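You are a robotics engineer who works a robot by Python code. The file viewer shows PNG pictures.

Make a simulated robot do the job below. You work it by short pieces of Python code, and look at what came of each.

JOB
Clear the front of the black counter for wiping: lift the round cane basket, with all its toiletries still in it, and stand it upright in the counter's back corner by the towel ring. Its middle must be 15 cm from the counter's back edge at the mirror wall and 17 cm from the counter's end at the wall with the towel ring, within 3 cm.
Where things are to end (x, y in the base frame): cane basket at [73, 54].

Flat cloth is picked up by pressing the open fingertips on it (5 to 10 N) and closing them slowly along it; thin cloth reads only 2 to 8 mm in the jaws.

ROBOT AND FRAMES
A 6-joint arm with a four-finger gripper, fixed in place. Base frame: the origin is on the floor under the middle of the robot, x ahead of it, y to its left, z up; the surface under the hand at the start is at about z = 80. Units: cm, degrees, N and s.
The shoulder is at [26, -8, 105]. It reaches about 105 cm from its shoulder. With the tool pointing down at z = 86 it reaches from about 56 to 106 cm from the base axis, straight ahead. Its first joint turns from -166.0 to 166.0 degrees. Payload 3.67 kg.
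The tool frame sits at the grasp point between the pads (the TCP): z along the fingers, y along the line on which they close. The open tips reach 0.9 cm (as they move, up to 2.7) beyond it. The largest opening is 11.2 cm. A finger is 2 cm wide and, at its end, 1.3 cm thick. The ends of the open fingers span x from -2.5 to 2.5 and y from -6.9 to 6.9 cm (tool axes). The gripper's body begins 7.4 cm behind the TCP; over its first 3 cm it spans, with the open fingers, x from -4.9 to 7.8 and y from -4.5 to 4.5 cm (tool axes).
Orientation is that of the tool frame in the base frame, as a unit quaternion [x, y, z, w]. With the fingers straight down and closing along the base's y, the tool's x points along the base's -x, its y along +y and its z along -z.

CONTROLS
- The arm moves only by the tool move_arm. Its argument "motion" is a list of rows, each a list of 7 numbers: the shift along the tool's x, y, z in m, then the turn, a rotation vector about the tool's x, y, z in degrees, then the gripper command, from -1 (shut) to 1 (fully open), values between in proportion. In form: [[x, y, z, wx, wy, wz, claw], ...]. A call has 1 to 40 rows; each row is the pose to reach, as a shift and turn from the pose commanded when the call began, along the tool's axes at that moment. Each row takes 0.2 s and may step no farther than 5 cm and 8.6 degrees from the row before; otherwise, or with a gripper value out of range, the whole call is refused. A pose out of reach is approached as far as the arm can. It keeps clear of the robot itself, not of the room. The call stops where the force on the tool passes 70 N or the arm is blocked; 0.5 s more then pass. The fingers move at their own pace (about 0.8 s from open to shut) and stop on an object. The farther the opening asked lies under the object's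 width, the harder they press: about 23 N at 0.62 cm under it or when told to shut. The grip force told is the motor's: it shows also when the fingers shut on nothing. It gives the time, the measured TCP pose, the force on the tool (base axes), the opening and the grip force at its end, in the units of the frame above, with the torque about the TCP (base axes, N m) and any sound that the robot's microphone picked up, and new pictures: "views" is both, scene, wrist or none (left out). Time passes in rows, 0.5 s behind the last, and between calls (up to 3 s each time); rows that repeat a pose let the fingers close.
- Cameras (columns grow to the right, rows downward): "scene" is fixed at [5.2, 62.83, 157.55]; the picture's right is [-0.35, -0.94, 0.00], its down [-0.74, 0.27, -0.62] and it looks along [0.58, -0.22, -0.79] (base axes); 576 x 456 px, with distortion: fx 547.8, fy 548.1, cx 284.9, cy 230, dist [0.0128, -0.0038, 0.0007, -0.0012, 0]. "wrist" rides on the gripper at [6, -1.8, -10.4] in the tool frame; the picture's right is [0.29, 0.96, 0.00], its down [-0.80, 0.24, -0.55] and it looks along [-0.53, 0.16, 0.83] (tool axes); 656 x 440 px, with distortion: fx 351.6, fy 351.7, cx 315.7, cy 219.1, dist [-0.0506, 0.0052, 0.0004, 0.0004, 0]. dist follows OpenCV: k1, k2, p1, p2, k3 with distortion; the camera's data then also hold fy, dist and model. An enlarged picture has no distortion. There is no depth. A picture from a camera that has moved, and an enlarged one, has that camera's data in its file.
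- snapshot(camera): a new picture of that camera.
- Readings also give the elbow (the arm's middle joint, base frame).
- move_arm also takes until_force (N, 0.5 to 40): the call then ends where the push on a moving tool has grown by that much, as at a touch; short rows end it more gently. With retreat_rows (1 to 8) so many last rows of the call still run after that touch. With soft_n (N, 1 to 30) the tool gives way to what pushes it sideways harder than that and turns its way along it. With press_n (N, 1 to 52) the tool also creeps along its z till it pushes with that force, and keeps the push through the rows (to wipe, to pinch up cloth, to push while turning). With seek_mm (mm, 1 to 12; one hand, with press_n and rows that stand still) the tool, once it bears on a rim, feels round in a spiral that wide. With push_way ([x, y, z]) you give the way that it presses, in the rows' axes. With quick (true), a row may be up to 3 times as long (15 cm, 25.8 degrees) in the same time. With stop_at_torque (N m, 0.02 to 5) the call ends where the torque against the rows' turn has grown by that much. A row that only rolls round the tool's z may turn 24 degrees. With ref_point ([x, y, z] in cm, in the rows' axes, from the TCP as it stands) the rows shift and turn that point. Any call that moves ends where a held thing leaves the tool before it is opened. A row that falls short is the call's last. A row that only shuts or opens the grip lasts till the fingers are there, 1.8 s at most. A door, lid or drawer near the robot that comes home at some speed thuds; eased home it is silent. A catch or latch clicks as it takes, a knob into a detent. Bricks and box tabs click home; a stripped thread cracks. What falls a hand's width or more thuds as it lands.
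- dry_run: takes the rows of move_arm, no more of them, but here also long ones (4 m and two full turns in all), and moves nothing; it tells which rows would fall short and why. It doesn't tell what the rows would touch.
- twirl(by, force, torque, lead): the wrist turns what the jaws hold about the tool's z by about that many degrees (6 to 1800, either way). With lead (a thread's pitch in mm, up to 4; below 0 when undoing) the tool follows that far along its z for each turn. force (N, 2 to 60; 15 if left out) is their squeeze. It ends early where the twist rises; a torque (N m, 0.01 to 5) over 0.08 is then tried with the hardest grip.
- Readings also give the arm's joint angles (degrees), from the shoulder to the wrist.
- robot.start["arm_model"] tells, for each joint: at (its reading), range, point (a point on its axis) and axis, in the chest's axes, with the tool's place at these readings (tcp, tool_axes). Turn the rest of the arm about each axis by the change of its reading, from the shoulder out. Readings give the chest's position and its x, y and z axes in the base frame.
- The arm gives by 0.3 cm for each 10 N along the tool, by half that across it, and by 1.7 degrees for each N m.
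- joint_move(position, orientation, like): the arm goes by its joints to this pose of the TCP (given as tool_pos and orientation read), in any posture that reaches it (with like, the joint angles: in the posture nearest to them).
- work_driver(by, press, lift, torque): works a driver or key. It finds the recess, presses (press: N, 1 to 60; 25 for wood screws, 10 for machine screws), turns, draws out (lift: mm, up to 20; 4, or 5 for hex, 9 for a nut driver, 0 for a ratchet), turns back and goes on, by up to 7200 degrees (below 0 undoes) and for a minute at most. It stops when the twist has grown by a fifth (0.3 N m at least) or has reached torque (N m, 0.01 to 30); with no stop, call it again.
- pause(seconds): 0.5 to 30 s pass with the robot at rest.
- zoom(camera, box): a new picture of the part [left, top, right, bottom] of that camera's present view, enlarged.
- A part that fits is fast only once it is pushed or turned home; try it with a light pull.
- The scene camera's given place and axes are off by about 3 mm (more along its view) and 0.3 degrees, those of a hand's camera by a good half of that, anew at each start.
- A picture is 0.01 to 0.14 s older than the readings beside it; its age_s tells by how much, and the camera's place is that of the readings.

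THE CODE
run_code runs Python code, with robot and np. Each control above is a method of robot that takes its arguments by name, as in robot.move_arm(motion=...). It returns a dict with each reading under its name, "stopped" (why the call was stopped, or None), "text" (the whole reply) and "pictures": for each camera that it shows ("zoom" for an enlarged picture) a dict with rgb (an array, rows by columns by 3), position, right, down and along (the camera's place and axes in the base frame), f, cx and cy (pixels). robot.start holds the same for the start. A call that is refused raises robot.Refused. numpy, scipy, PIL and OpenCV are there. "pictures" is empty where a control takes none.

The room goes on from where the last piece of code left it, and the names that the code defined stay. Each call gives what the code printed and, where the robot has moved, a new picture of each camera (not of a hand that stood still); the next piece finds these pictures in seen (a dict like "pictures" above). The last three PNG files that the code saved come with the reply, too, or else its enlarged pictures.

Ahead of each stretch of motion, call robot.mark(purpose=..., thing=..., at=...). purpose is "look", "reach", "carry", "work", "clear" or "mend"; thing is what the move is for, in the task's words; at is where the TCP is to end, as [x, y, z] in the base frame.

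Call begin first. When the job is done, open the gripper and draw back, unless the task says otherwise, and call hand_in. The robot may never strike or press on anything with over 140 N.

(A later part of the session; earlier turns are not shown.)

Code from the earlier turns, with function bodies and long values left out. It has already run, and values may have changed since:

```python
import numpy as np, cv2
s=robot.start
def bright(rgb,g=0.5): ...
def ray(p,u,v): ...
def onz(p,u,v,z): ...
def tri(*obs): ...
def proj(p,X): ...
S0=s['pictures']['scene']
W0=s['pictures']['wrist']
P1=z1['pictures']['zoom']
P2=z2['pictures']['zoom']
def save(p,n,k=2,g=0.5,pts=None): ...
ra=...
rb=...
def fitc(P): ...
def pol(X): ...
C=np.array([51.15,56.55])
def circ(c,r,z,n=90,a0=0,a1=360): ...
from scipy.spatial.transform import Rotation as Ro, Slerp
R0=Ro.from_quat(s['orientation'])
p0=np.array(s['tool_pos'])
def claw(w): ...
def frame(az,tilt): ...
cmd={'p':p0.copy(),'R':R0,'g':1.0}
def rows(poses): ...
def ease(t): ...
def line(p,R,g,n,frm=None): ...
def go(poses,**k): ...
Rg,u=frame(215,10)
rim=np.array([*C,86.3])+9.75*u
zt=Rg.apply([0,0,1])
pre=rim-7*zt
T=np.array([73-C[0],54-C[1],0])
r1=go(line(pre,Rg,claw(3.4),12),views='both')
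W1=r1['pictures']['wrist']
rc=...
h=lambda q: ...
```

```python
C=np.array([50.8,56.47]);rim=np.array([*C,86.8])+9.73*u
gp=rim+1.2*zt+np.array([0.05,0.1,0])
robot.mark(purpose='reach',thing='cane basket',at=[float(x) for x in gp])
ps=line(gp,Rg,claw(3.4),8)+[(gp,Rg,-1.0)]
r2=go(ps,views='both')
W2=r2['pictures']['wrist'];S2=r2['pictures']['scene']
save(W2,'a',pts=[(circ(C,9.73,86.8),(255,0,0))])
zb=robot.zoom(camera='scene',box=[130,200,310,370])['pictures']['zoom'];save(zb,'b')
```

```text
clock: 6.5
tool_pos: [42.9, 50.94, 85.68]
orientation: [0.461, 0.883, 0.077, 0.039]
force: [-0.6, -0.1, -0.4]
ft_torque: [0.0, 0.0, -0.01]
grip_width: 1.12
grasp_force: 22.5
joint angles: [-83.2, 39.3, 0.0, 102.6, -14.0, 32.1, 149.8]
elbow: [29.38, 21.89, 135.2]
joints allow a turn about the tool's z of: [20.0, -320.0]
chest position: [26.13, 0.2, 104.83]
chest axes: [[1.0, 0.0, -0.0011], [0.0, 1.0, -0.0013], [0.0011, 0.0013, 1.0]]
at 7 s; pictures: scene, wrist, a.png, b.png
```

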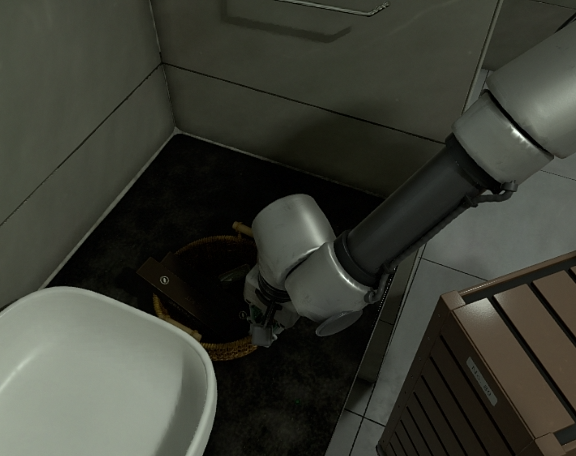

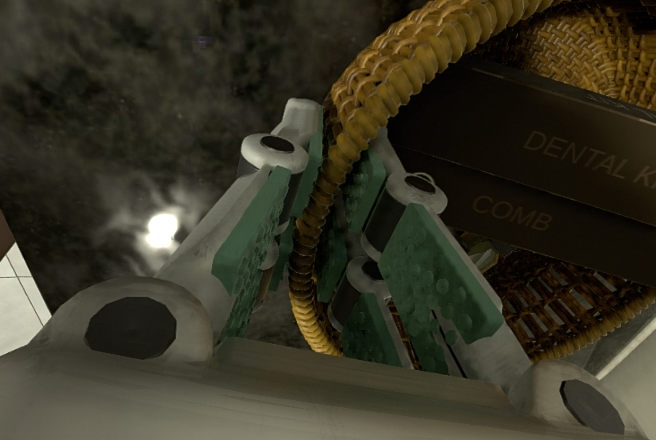

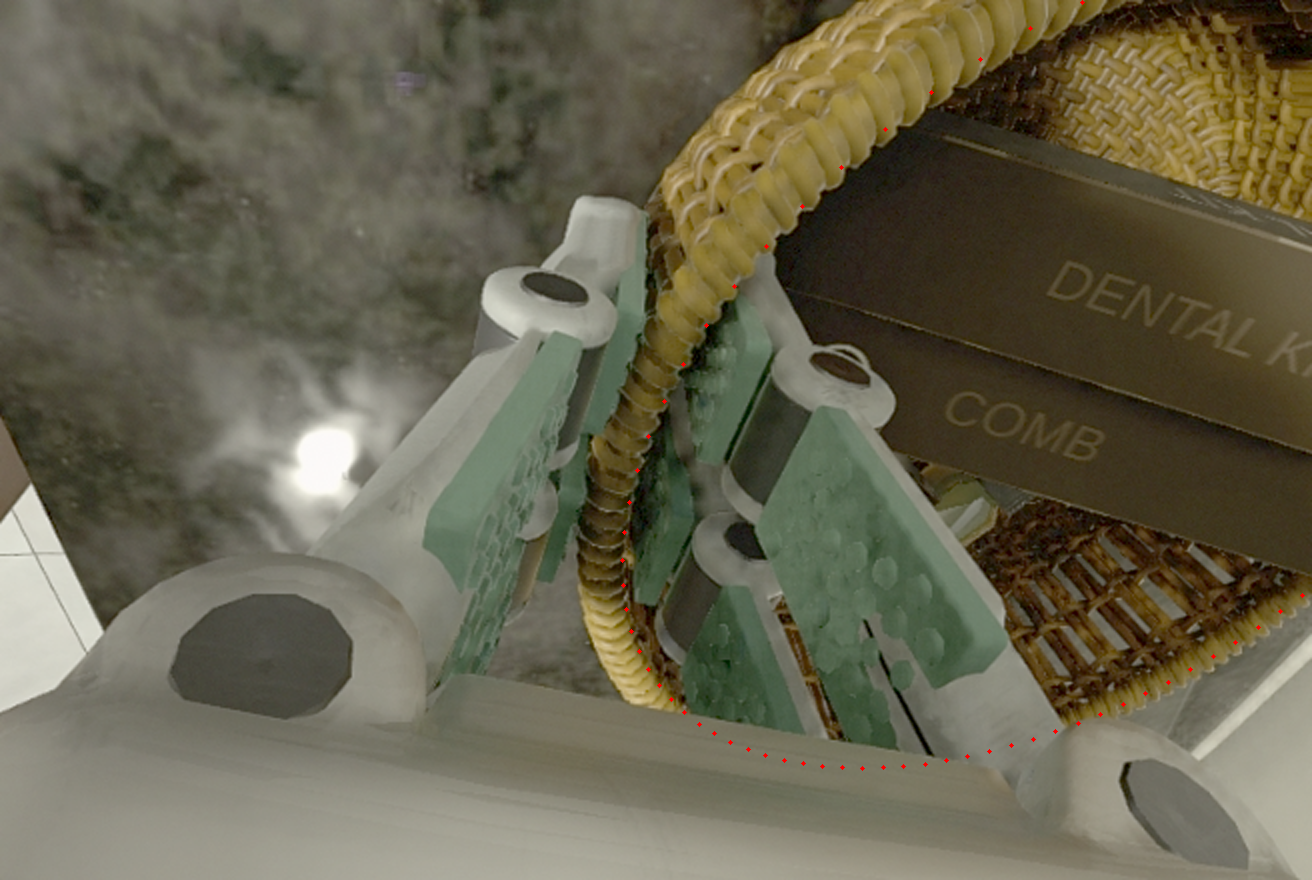

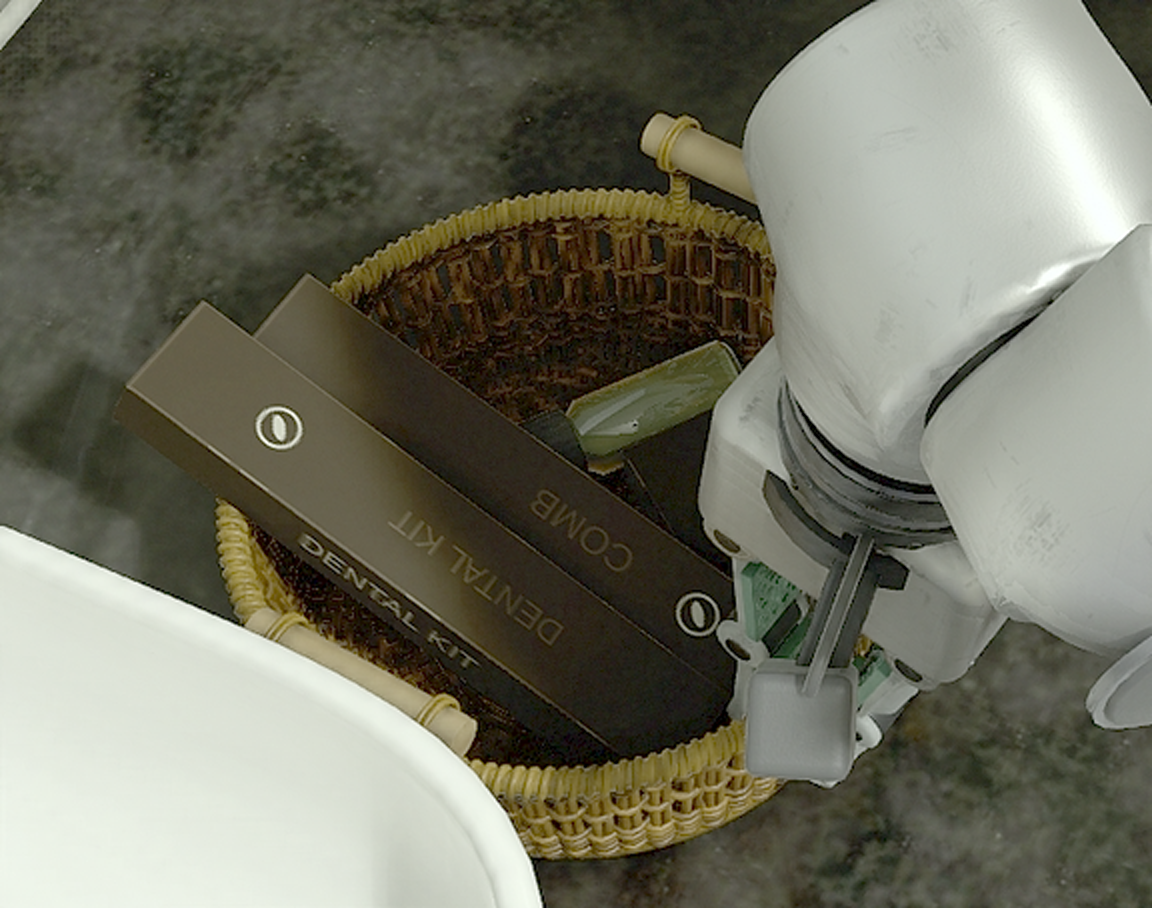

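```python
C2=np.array([50.45,56.15])
T=np.array([73-C2[0],54.3-C2[1],0])
robot.mark(purpose='carry',thing='cane basket',at=[float(x) for x in gp+T])
n=7
ps=[(gp+np.array([0,0,4.0])*ease(t)+T*0.07*t**3,Rg,-1.0) for t in np.arange(1,n+1)/n]
r3=go(ps,views='both')
W3=r3['pictures']['wrist']
d=np.array(r3['tool_pos'])-np.array(r2['tool_pos'])
save(W3,'a',pts=[(circ(C2,9.73,86.8)+d,(255,0,0))])
zc=robot.zoom(camera='scene',box=[115,180,295,350])['pictures']['zoom'];save(zc,'b',pts=[(circ(C2,9.73,86.8)+d,(255,0,0))])
```

```text
clock: 8.2
tool_pos: [44.57, 50.77, 89.72]
orientation: [0.461, 0.883, 0.075, 0.041]
force: [0.6, 0.3, 0.5]
ft_torque: [-0.01, 0.06, 0.03]
grip_width: 1.61
grasp_force: 0.0
joint angles: [-81.7, 36.1, 0.0, 100.6, -12.3, 37.2, 146.2]
elbow: [30.34, 20.06, 136.95]
joints allow a turn about the tool's z of: [20.0, -320.0]
chest position: [26.14, 0.2, 104.83]
chest axes: [[1.0, 0.0001, -0.0012], [-0.0001, 1.0, -0.0012], [0.0012, 0.0012, 1.0]]
at 8 s; pictures: scene, wrist, a.png, b.png
```

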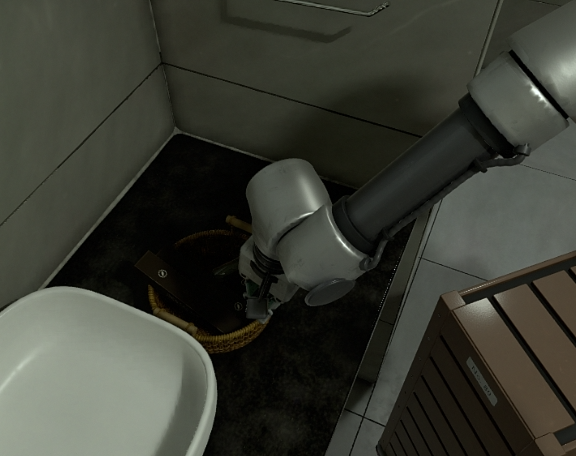

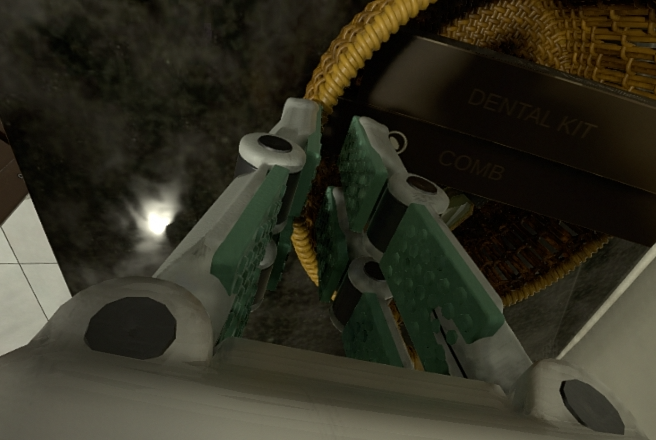

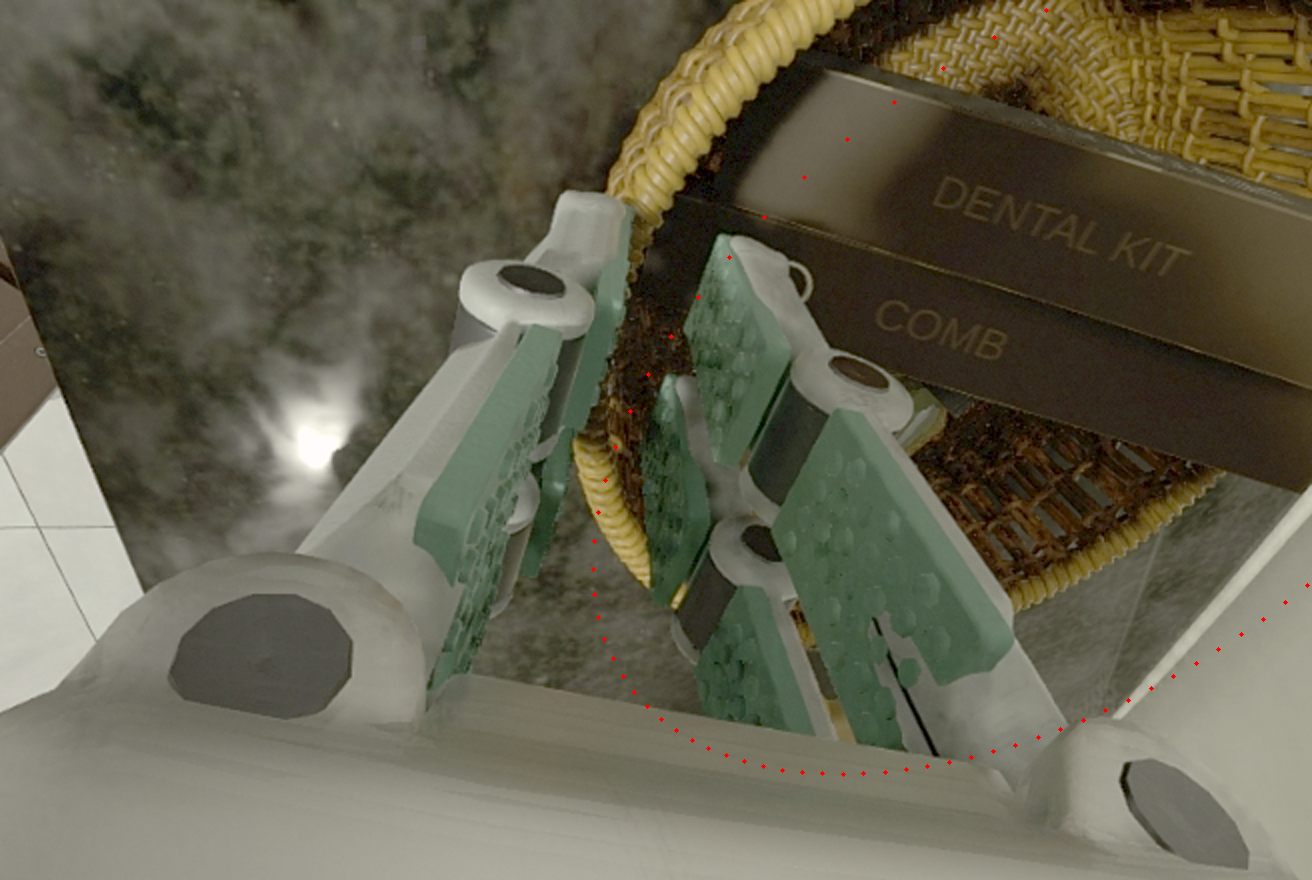

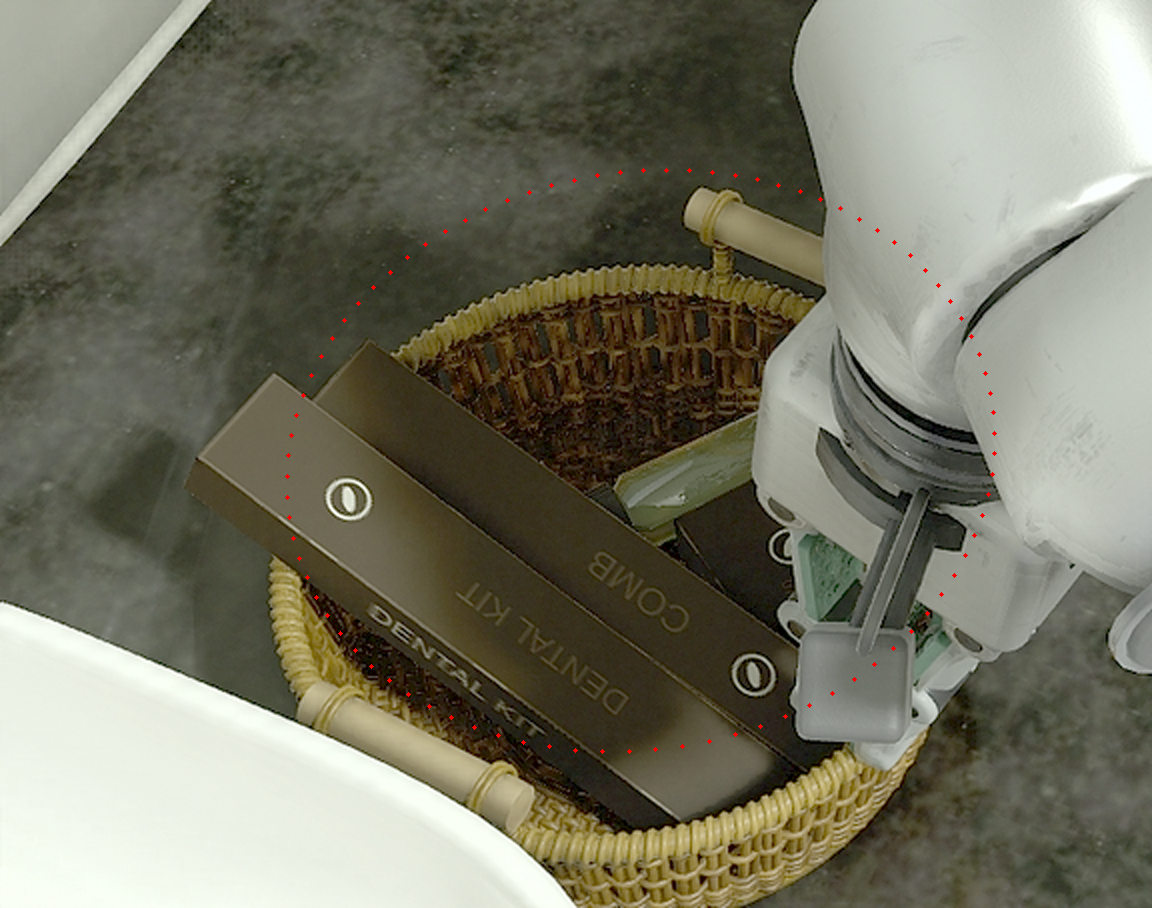

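```python
print({k:v for k,v in r3.items() if k not in('pictures','text')})
print(cmd)
q=robot.snapshot(camera='wrist');print(q['text'])
W4=q['pictures']['wrist']
zc=robot.zoom(camera='scene',box=[130,200,310,370])['pictures']['zoom']
save(W4,'a');save(zc,'b')
```

```text
{'stopped': None, 'clock': 8.2, 'tool_pos': [44.57, 50.77, 89.72], 'orientation': [0.461, 0.883, 0.075, 0.041], 'force': [0.6, 0.3, 0.5], 'ft_torque': [-0.01, 0.06, 0.03], 'grip_width': 1.61, 'grasp_force': 0.0, 'joint angles': [-81.7, 36.1, 0.0, 100.6, -12.3, 37.2, 146.2], 'elbow': [30.34, 20.06, 136.95], "joints allow a turn about the tool's z of": [20.0, -320.0], 'chest position': [26.14, 0.2, 104.83], 'chest axes': [[1.0, 0.0001, -0.0012], [-0.0001, 1.0, -0.0012], [0.0012, 0.0012, 1.0]]}
{'p': array([44.62884372, 50.97912188, 89.6182307 ]), 'R': Rotation.from_matrix(array([[-0.57357644,  0.80670728,  0.14224426],
                            [ 0.81915204,  0.56486252,  0.0996005 ],
                            [ 0.        ,  0.17364818, -0.98480775]])), 'g': -1.0}
taken
at 8 s; pictures: a.png, b.png
```

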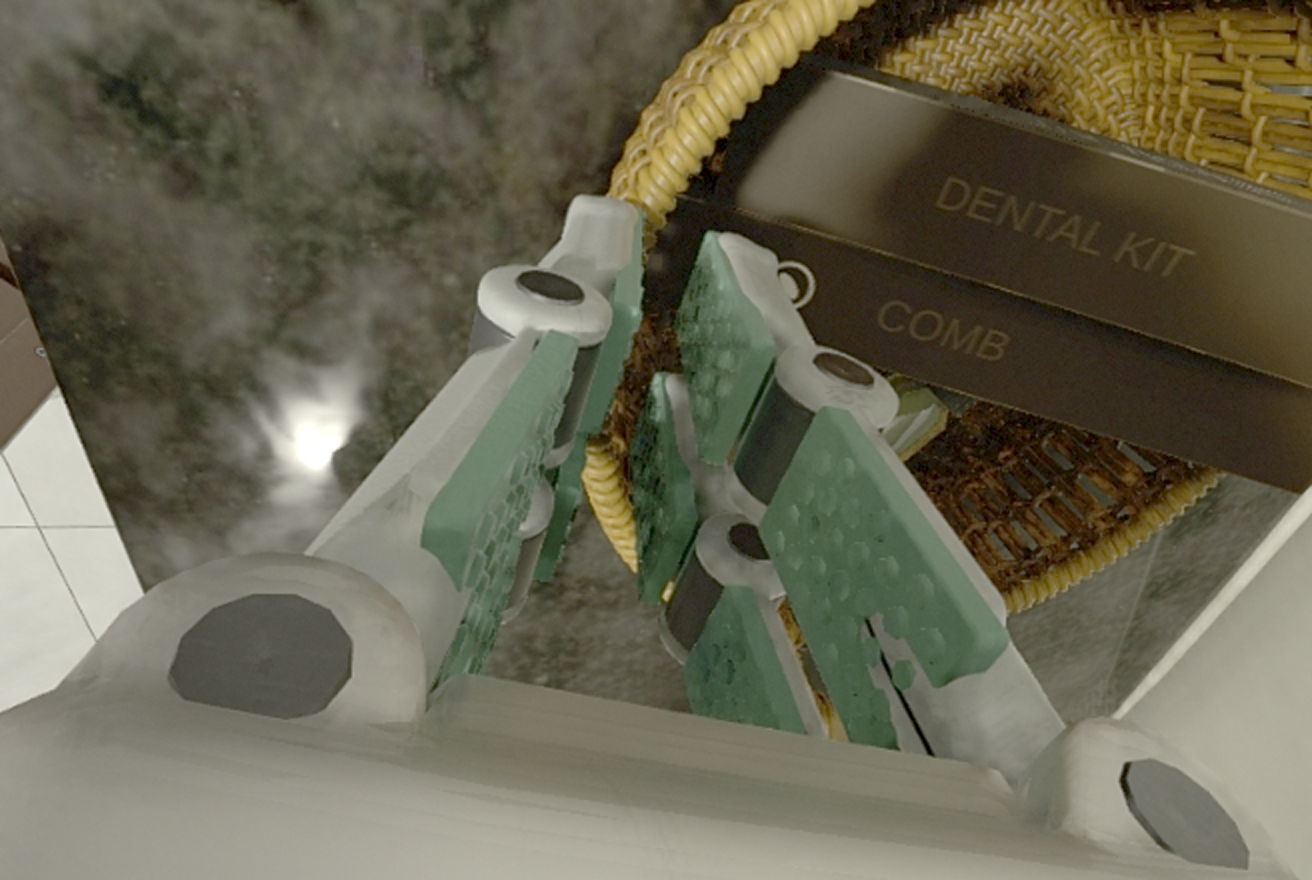

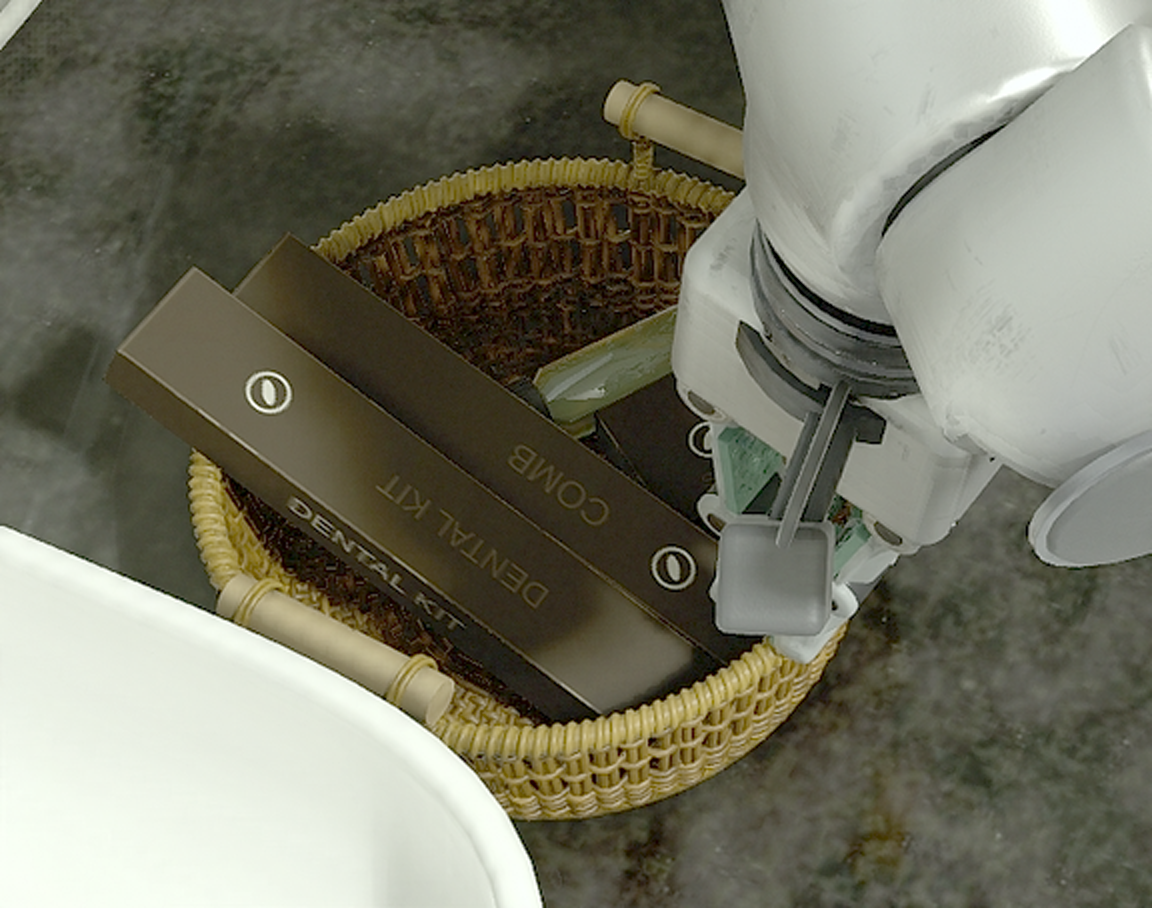

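```python
q=robot.pause(seconds=0.5);print(q['text'])
W5=robot.snapshot(camera='wrist')['pictures']['wrist']
zd=robot.zoom(camera='scene',box=[130,200,310,370])['pictures']['zoom']
ra2=np.array([(330,250),(390,215),(460,188),(540,172),(610,174),(690,192),(830,640),(770,660),(700,700),(620,730),(540,742),(470,735),(215,545),(203,480)])/2-.25
rc2=np.array([(840,5),(790,35),(740,78),(695,128),(655,195),(600,460),(615,520),(1030,590),(1110,550),(1190,497)])/2-.25
for z in(86.5,86.8,87.1):
    print(z,fitc(np.array([onz(zc,*q,z) for q in np.delete(ra2,6,0)])),fitc(np.array([onz(W4,*q,z) for q in rc2])))
save(W5,'a');save(zd,'b')
```

```text
clock: 8.8
tool_pos: [44.57, 50.77, 89.7]
orientation: [0.461, 0.883, 0.074, 0.042]
force: [-0.1, -0.3, -0.1]
mean force: [0.04, 0.18, 0.1]
ft_torque: [0.0, 0.01, -0.03]
grip_width: 0.0
grasp_force: 18.6
joint angles: [-81.8, 36.2, 0.0, 100.7, -12.4, 37.1, 146.3]
elbow: [30.34, 20.06, 136.95]
chest position: [26.13, 0.2, 104.83]
chest axes: [[1.0, 0.0, -0.0012], [0.0, 1.0, -0.0013], [0.0012, 0.0013, 1.0]]
86.5 (array([51.8 , 56.98,  9.65]), np.float64(0.063)) (array([52.24, 56.93,  9.97]), np.float64(0.141))
86.8 (array([51.6 , 57.01,  9.61]), np.float64(0.063)) (array([51.91, 56.86,  9.74]), np.float64(0.138))
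87.1 (array([51.41, 57.03,  9.57]), np.float64(0.063)) (array([51.58, 56.78,  9.51]), np.float64(0.135))
at 9 s; pictures: scene, wrist, a.png, b.png
```

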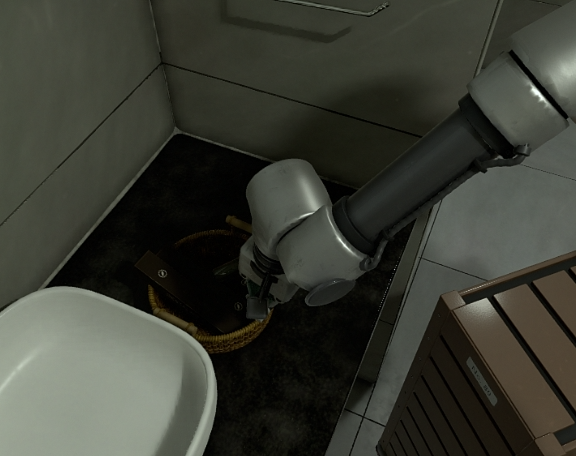

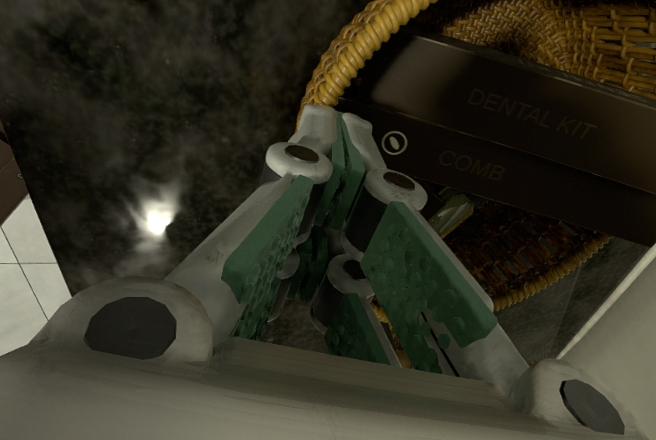

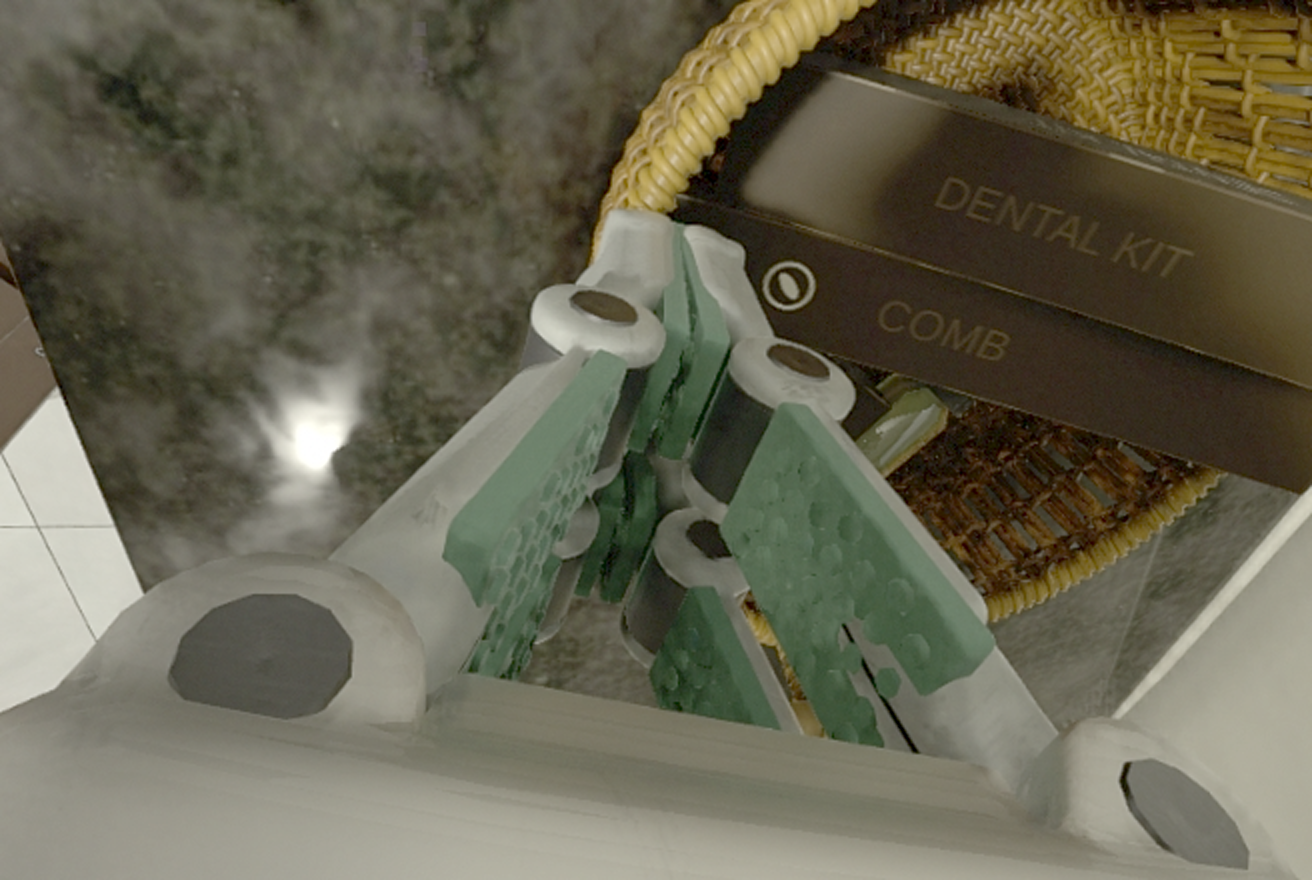

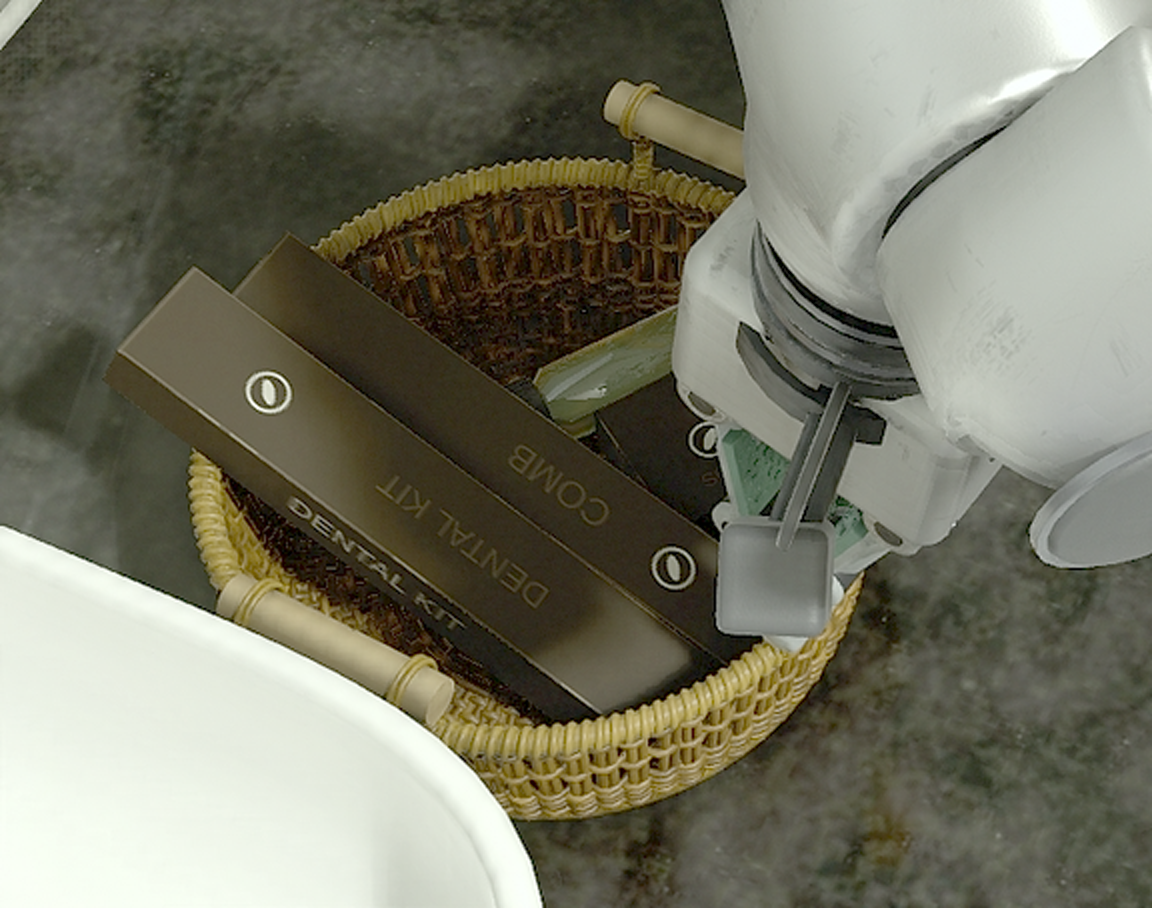

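```python
gp2=np.array([44.33,51.65,85.5])
up=gp2-5.8*zt
robot.mark(purpose='mend',thing='cane basket',at=[float(x) for x in gp2])
pa=cmd['p'].copy();g=claw(3.4)
ps=[(pa+[0,0,0.6],Rg,-1.0),((pa+up)/2+[0,0,0.6],Rg,-1.0),(up,Rg,g)]
r=go(ps)
if r['grip_width']<3.0: r=robot.pause(seconds=0.5);print(r['grip_width'])
assert r['grip_width']>3.0
r4=go(line(gp2,Rg,g,7)+[(gp2,Rg,-1.0)],views='both')
W6=r4['pictures']['wrist'];save(W6,'a')
zb=robot.zoom(camera='scene',box=[130,200,310,370])['pictures']['zoom'];save(zb,'b')
```

```text
clock: 9.3
tool_pos: [44.53, 50.7, 90.0]
orientation: [0.461, 0.883, 0.074, 0.042]
force: [0.4, -0.6, -0.4]
ft_torque: [0.0, -0.03, 0.02]
grip_width: 0.0
grasp_force: 19.1
joint angles: [-81.7, 35.9, 0.0, 100.5, -12.3, 37.5, 146.1]
elbow: [29.69, 19.99, 137.18]
joints allow a turn about the tool's z of: [20.0, -320.0]
chest position: [26.13, 0.2, 104.83]
chest axes: [[1.0, 0.0, -0.0012], [0.0, 1.0, -0.0012], [0.0012, 0.0012, 1.0]]
stopped in row 1: the held thing left the tool; the commanded pose is now the measured one
0.0
Traceback (most recent call last):
  File "code13", line 9, in <module>
    assert r['grip_width']>3.0
           ^^^^^^^^^^^^^^^^^^^
AssertionError
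at 10 s; pictures: scene, wrist
```

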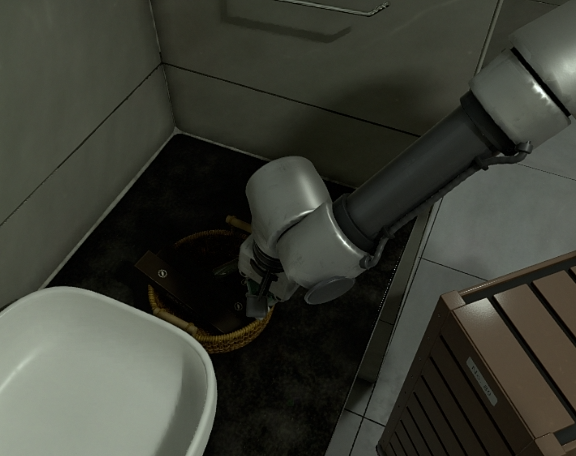

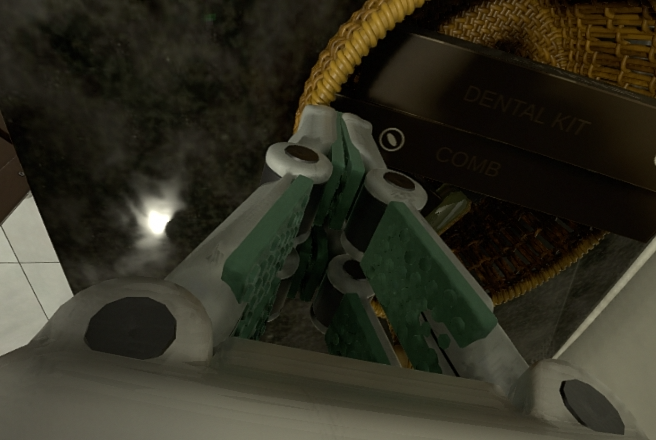

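```python
gp2=np.array([44.27,51.55,85.5])
up=gp2-5.4*zt
robot.mark(purpose='mend',thing='cane basket',at=[float(x) for x in gp2])
pa=cmd['p'].copy()
r=go([((pa+up)/2+[0,0,0.3],Rg,g),(up,Rg,g)])
assert r['grip_width']>2.8 and not r['stopped']
r4=go(line(gp2,Rg,g,7)+[(gp2,Rg,-1.0)],views='both')
W6=r4['pictures']['wrist'];save(W6,'a')
zb=robot.zoom(camera='scene',box=[130,200,310,370])['pictures']['zoom'];save(zb,'b')
```

```text
clock: 10.8
tool_pos: [43.48, 51.12, 90.9]
orientation: [0.46, 0.883, 0.079, 0.041]
force: [0.3, -0.3, 0.2]
ft_torque: [0.01, -0.01, -0.02]
grip_width: 3.4
grasp_force: 0.0
joint angles: [-82.8, 35.1, 0.0, 100.5, -12.4, 38.1, 147.2]
elbow: [29.29, 19.4, 137.34]
joints allow a turn about the tool's z of: [20.0, -320.0]
chest position: [26.13, 0.2, 104.83]
chest axes: [[1.0, 0.0, -0.0012], [0.0, 1.0, -0.0013], [0.0012, 0.0013, 1.0]]
clock: 13.3
tool_pos: [44.32, 51.66, 85.71]
orientation: [0.459, 0.884, 0.078, 0.042]
force: [-1.2, 1.0, 0.7]
ft_torque: [0.04, -0.01, 0.05]
grip_width: 1.08
grasp_force: 22.8
joint angles: [-82.1, 40.4, 0.0, 100.5, -13.9, 32.9, 148.3]
elbow: [30.15, 22.55, 134.68]
joints allow a turn about the tool's z of: [20.0, -320.0]
chest position: [26.13, 0.21, 104.83]
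chest axes: [[1.0, 0.0, -0.0011], [0.0, 1.0, -0.0013], [0.0011, 0.0013, 1.0]]
at 13 s; pictures: scene, wrist, a.png, b.png
```

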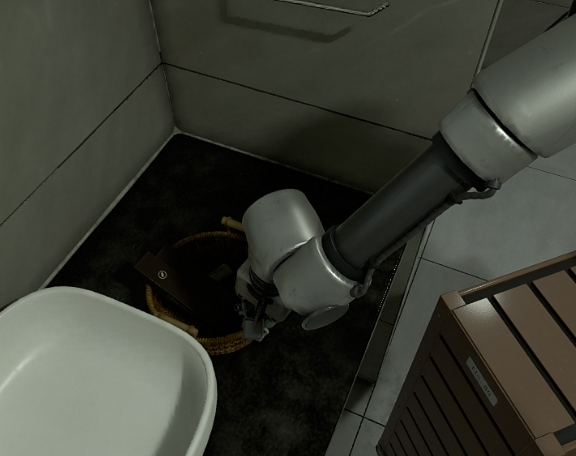

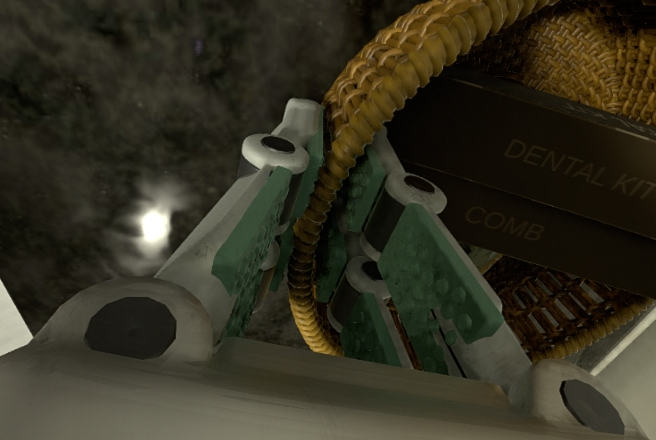

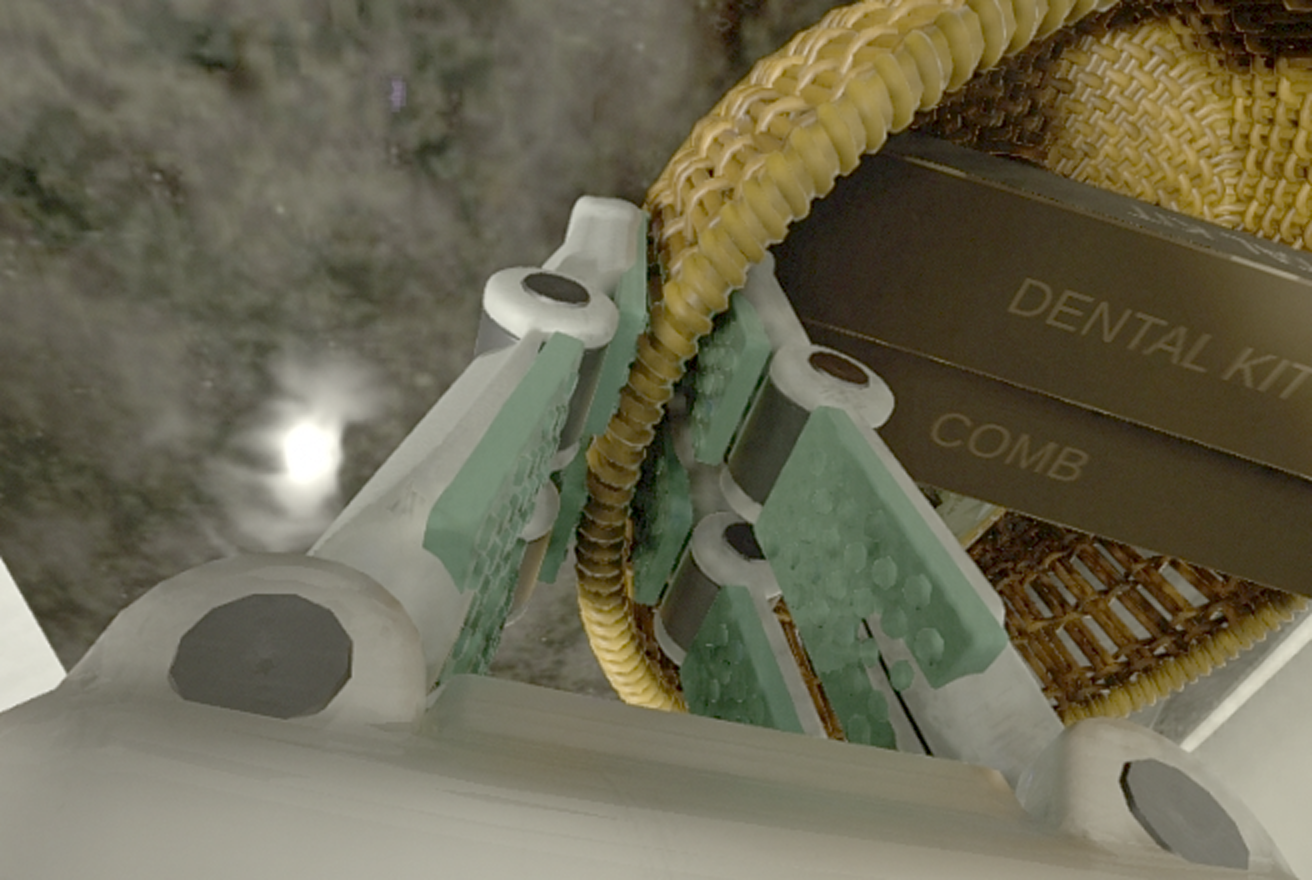

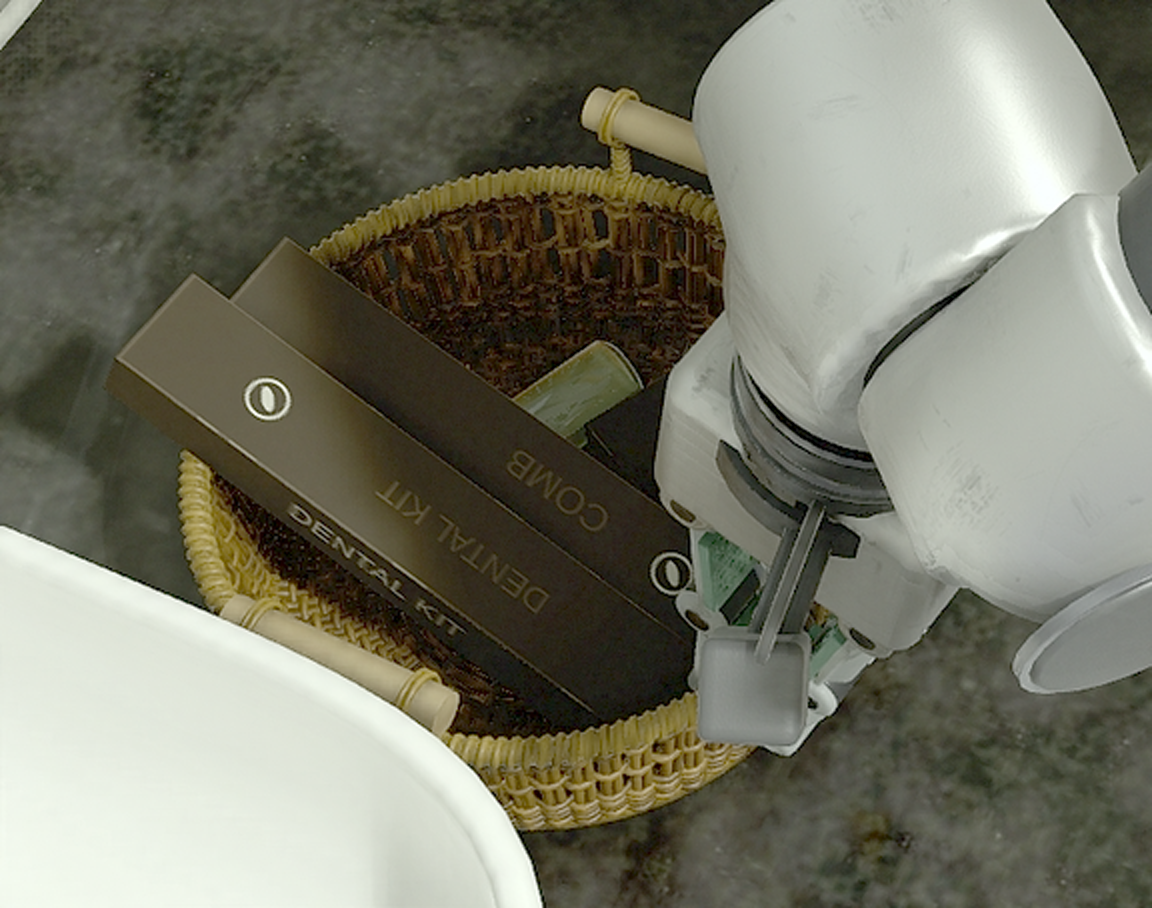

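```python
C3=np.array(r4['tool_pos'][:2])+[7.55,5.25]
T=np.array([73-C3[0],54.3-C3[1],0])
robot.mark(purpose='carry',thing='cane basket',at=[float(x) for x in gp2+T])
r5=go(line(gp2+[0,0,3.5],Rg,-1.0,8),views='both')
W7=r5['pictures']['wrist']
d=np.array(r5['tool_pos'])-np.array(r4['tool_pos'])
save(W7,'a',pts=[(circ(C3,9.73,86.8)+d,(255,0,0))])
zc=robot.zoom(camera='scene',box=[115,180,295,350])['pictures']['zoom'];save(zc,'b',pts=[(circ(C3,9.73,86.8)+d,(255,0,0))])
```

```text
clock: 15.6
tool_pos: [44.37, 51.62, 89.05]
orientation: [0.459, 0.884, 0.077, 0.042]
force: [0.6, 0.1, -1.6]
ft_torque: [-0.1, 0.18, -0.01]
grip_width: 1.08
grasp_force: 22.8
joint angles: [-82.1, 37.4, 0.0, 99.5, -12.6, 36.9, 146.8]
elbow: [30.27, 20.78, 136.31]
joints allow a turn about the tool's z of: [20.0, -320.0]
chest position: [26.14, 0.21, 104.83]
chest axes: [[1.0, 0.0, -0.0012], [0.0, 1.0, -0.0014], [0.0012, 0.0014, 1.0]]
at 16 s; pictures: scene, wrist, a.png, b.png
```

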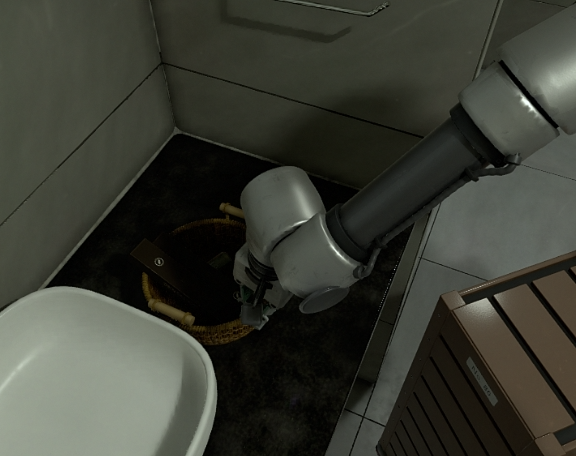

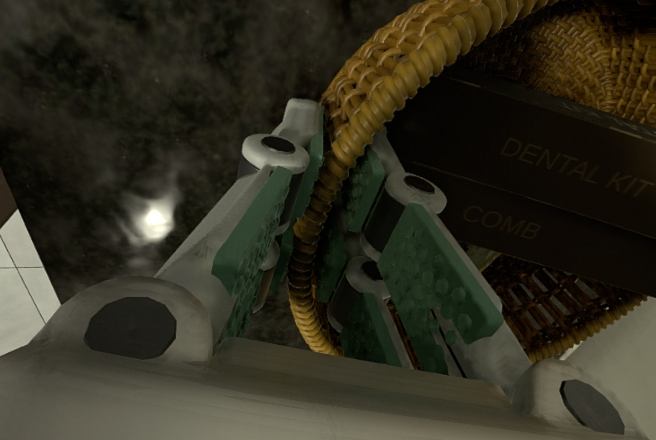

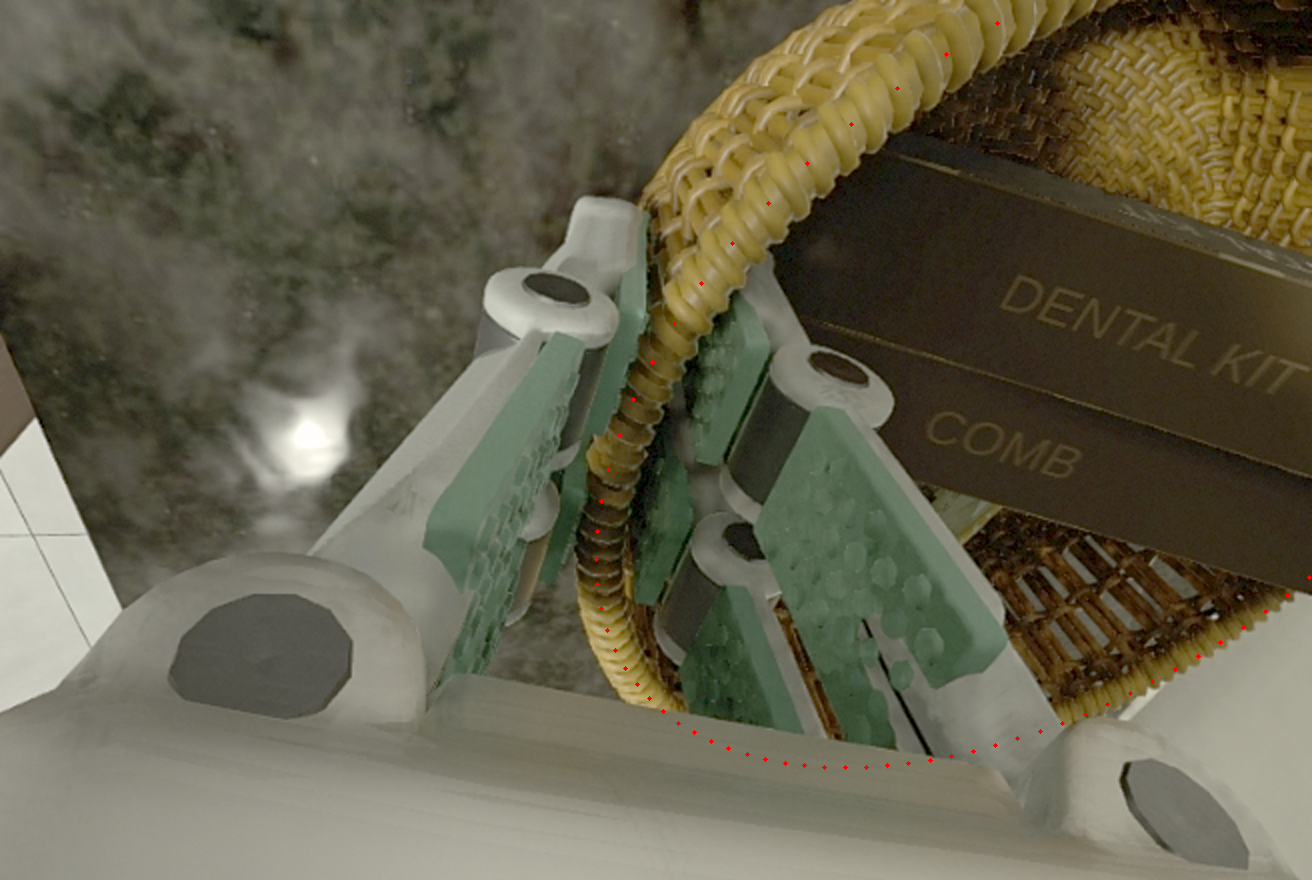

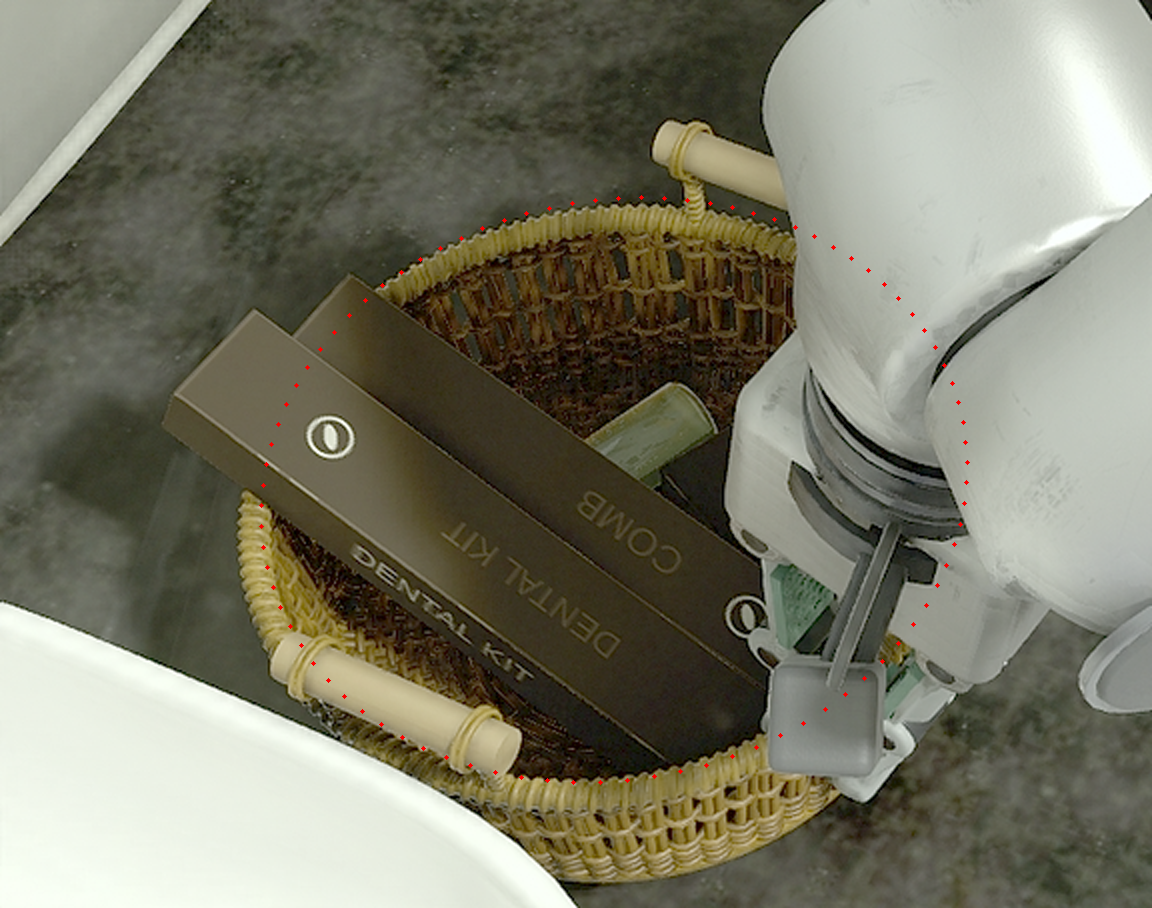

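```python
C3=C3+[-0.25,0.15]
T=np.array([73-C3[0],54.2-C3[1],0])
place=gp2+T+[0,0,0.1]
robot.mark(purpose='carry',thing='cane basket',at=[float(x) for x in place])
pa=cmd['p'].copy();n=20
ps=[(pa+T*ease(min(1,i/15))+np.array([0,0,place[2]-pa[2]])*ease(np.clip((i-12)/8,0,1)),Rg,-1.0) for i in range(1,n+1)]
r6=go(ps,views='both')
W8=r6['pictures']['wrist']
save(W8,'a',pts=[(circ([73,54.2],9.73,86.8),(255,0,0))])
zc=robot.zoom(camera='scene',box=[110,90,310,260])['pictures']['zoom'];save(zc,'b',pts=[(circ([73,54.2],9.73,86.8),(255,0,0))])
```

```text
clock: 20.1
tool_pos: [65.79, 48.83, 85.82]
orientation: [0.46, 0.883, 0.08, 0.043]
force: [0.1, -0.2, -0.6]
ft_torque: [0.03, 0.01, 0.03]
grip_width: 1.08
grasp_force: 22.7
joint angles: [-62.5, 46.9, 0.0, 85.7, -8.0, 38.2, 123.4]
elbow: [41.55, 21.68, 130.97]
joints allow a turn about the tool's z of: [50.0, -290.0]
chest position: [26.16, 0.2, 104.83]
chest axes: [[1.0, 0.0, -0.0014], [0.0, 1.0, -0.0013], [0.0014, 0.0013, 1.0]]
at 20 s; pictures: scene, wrist, a.png, b.png
```

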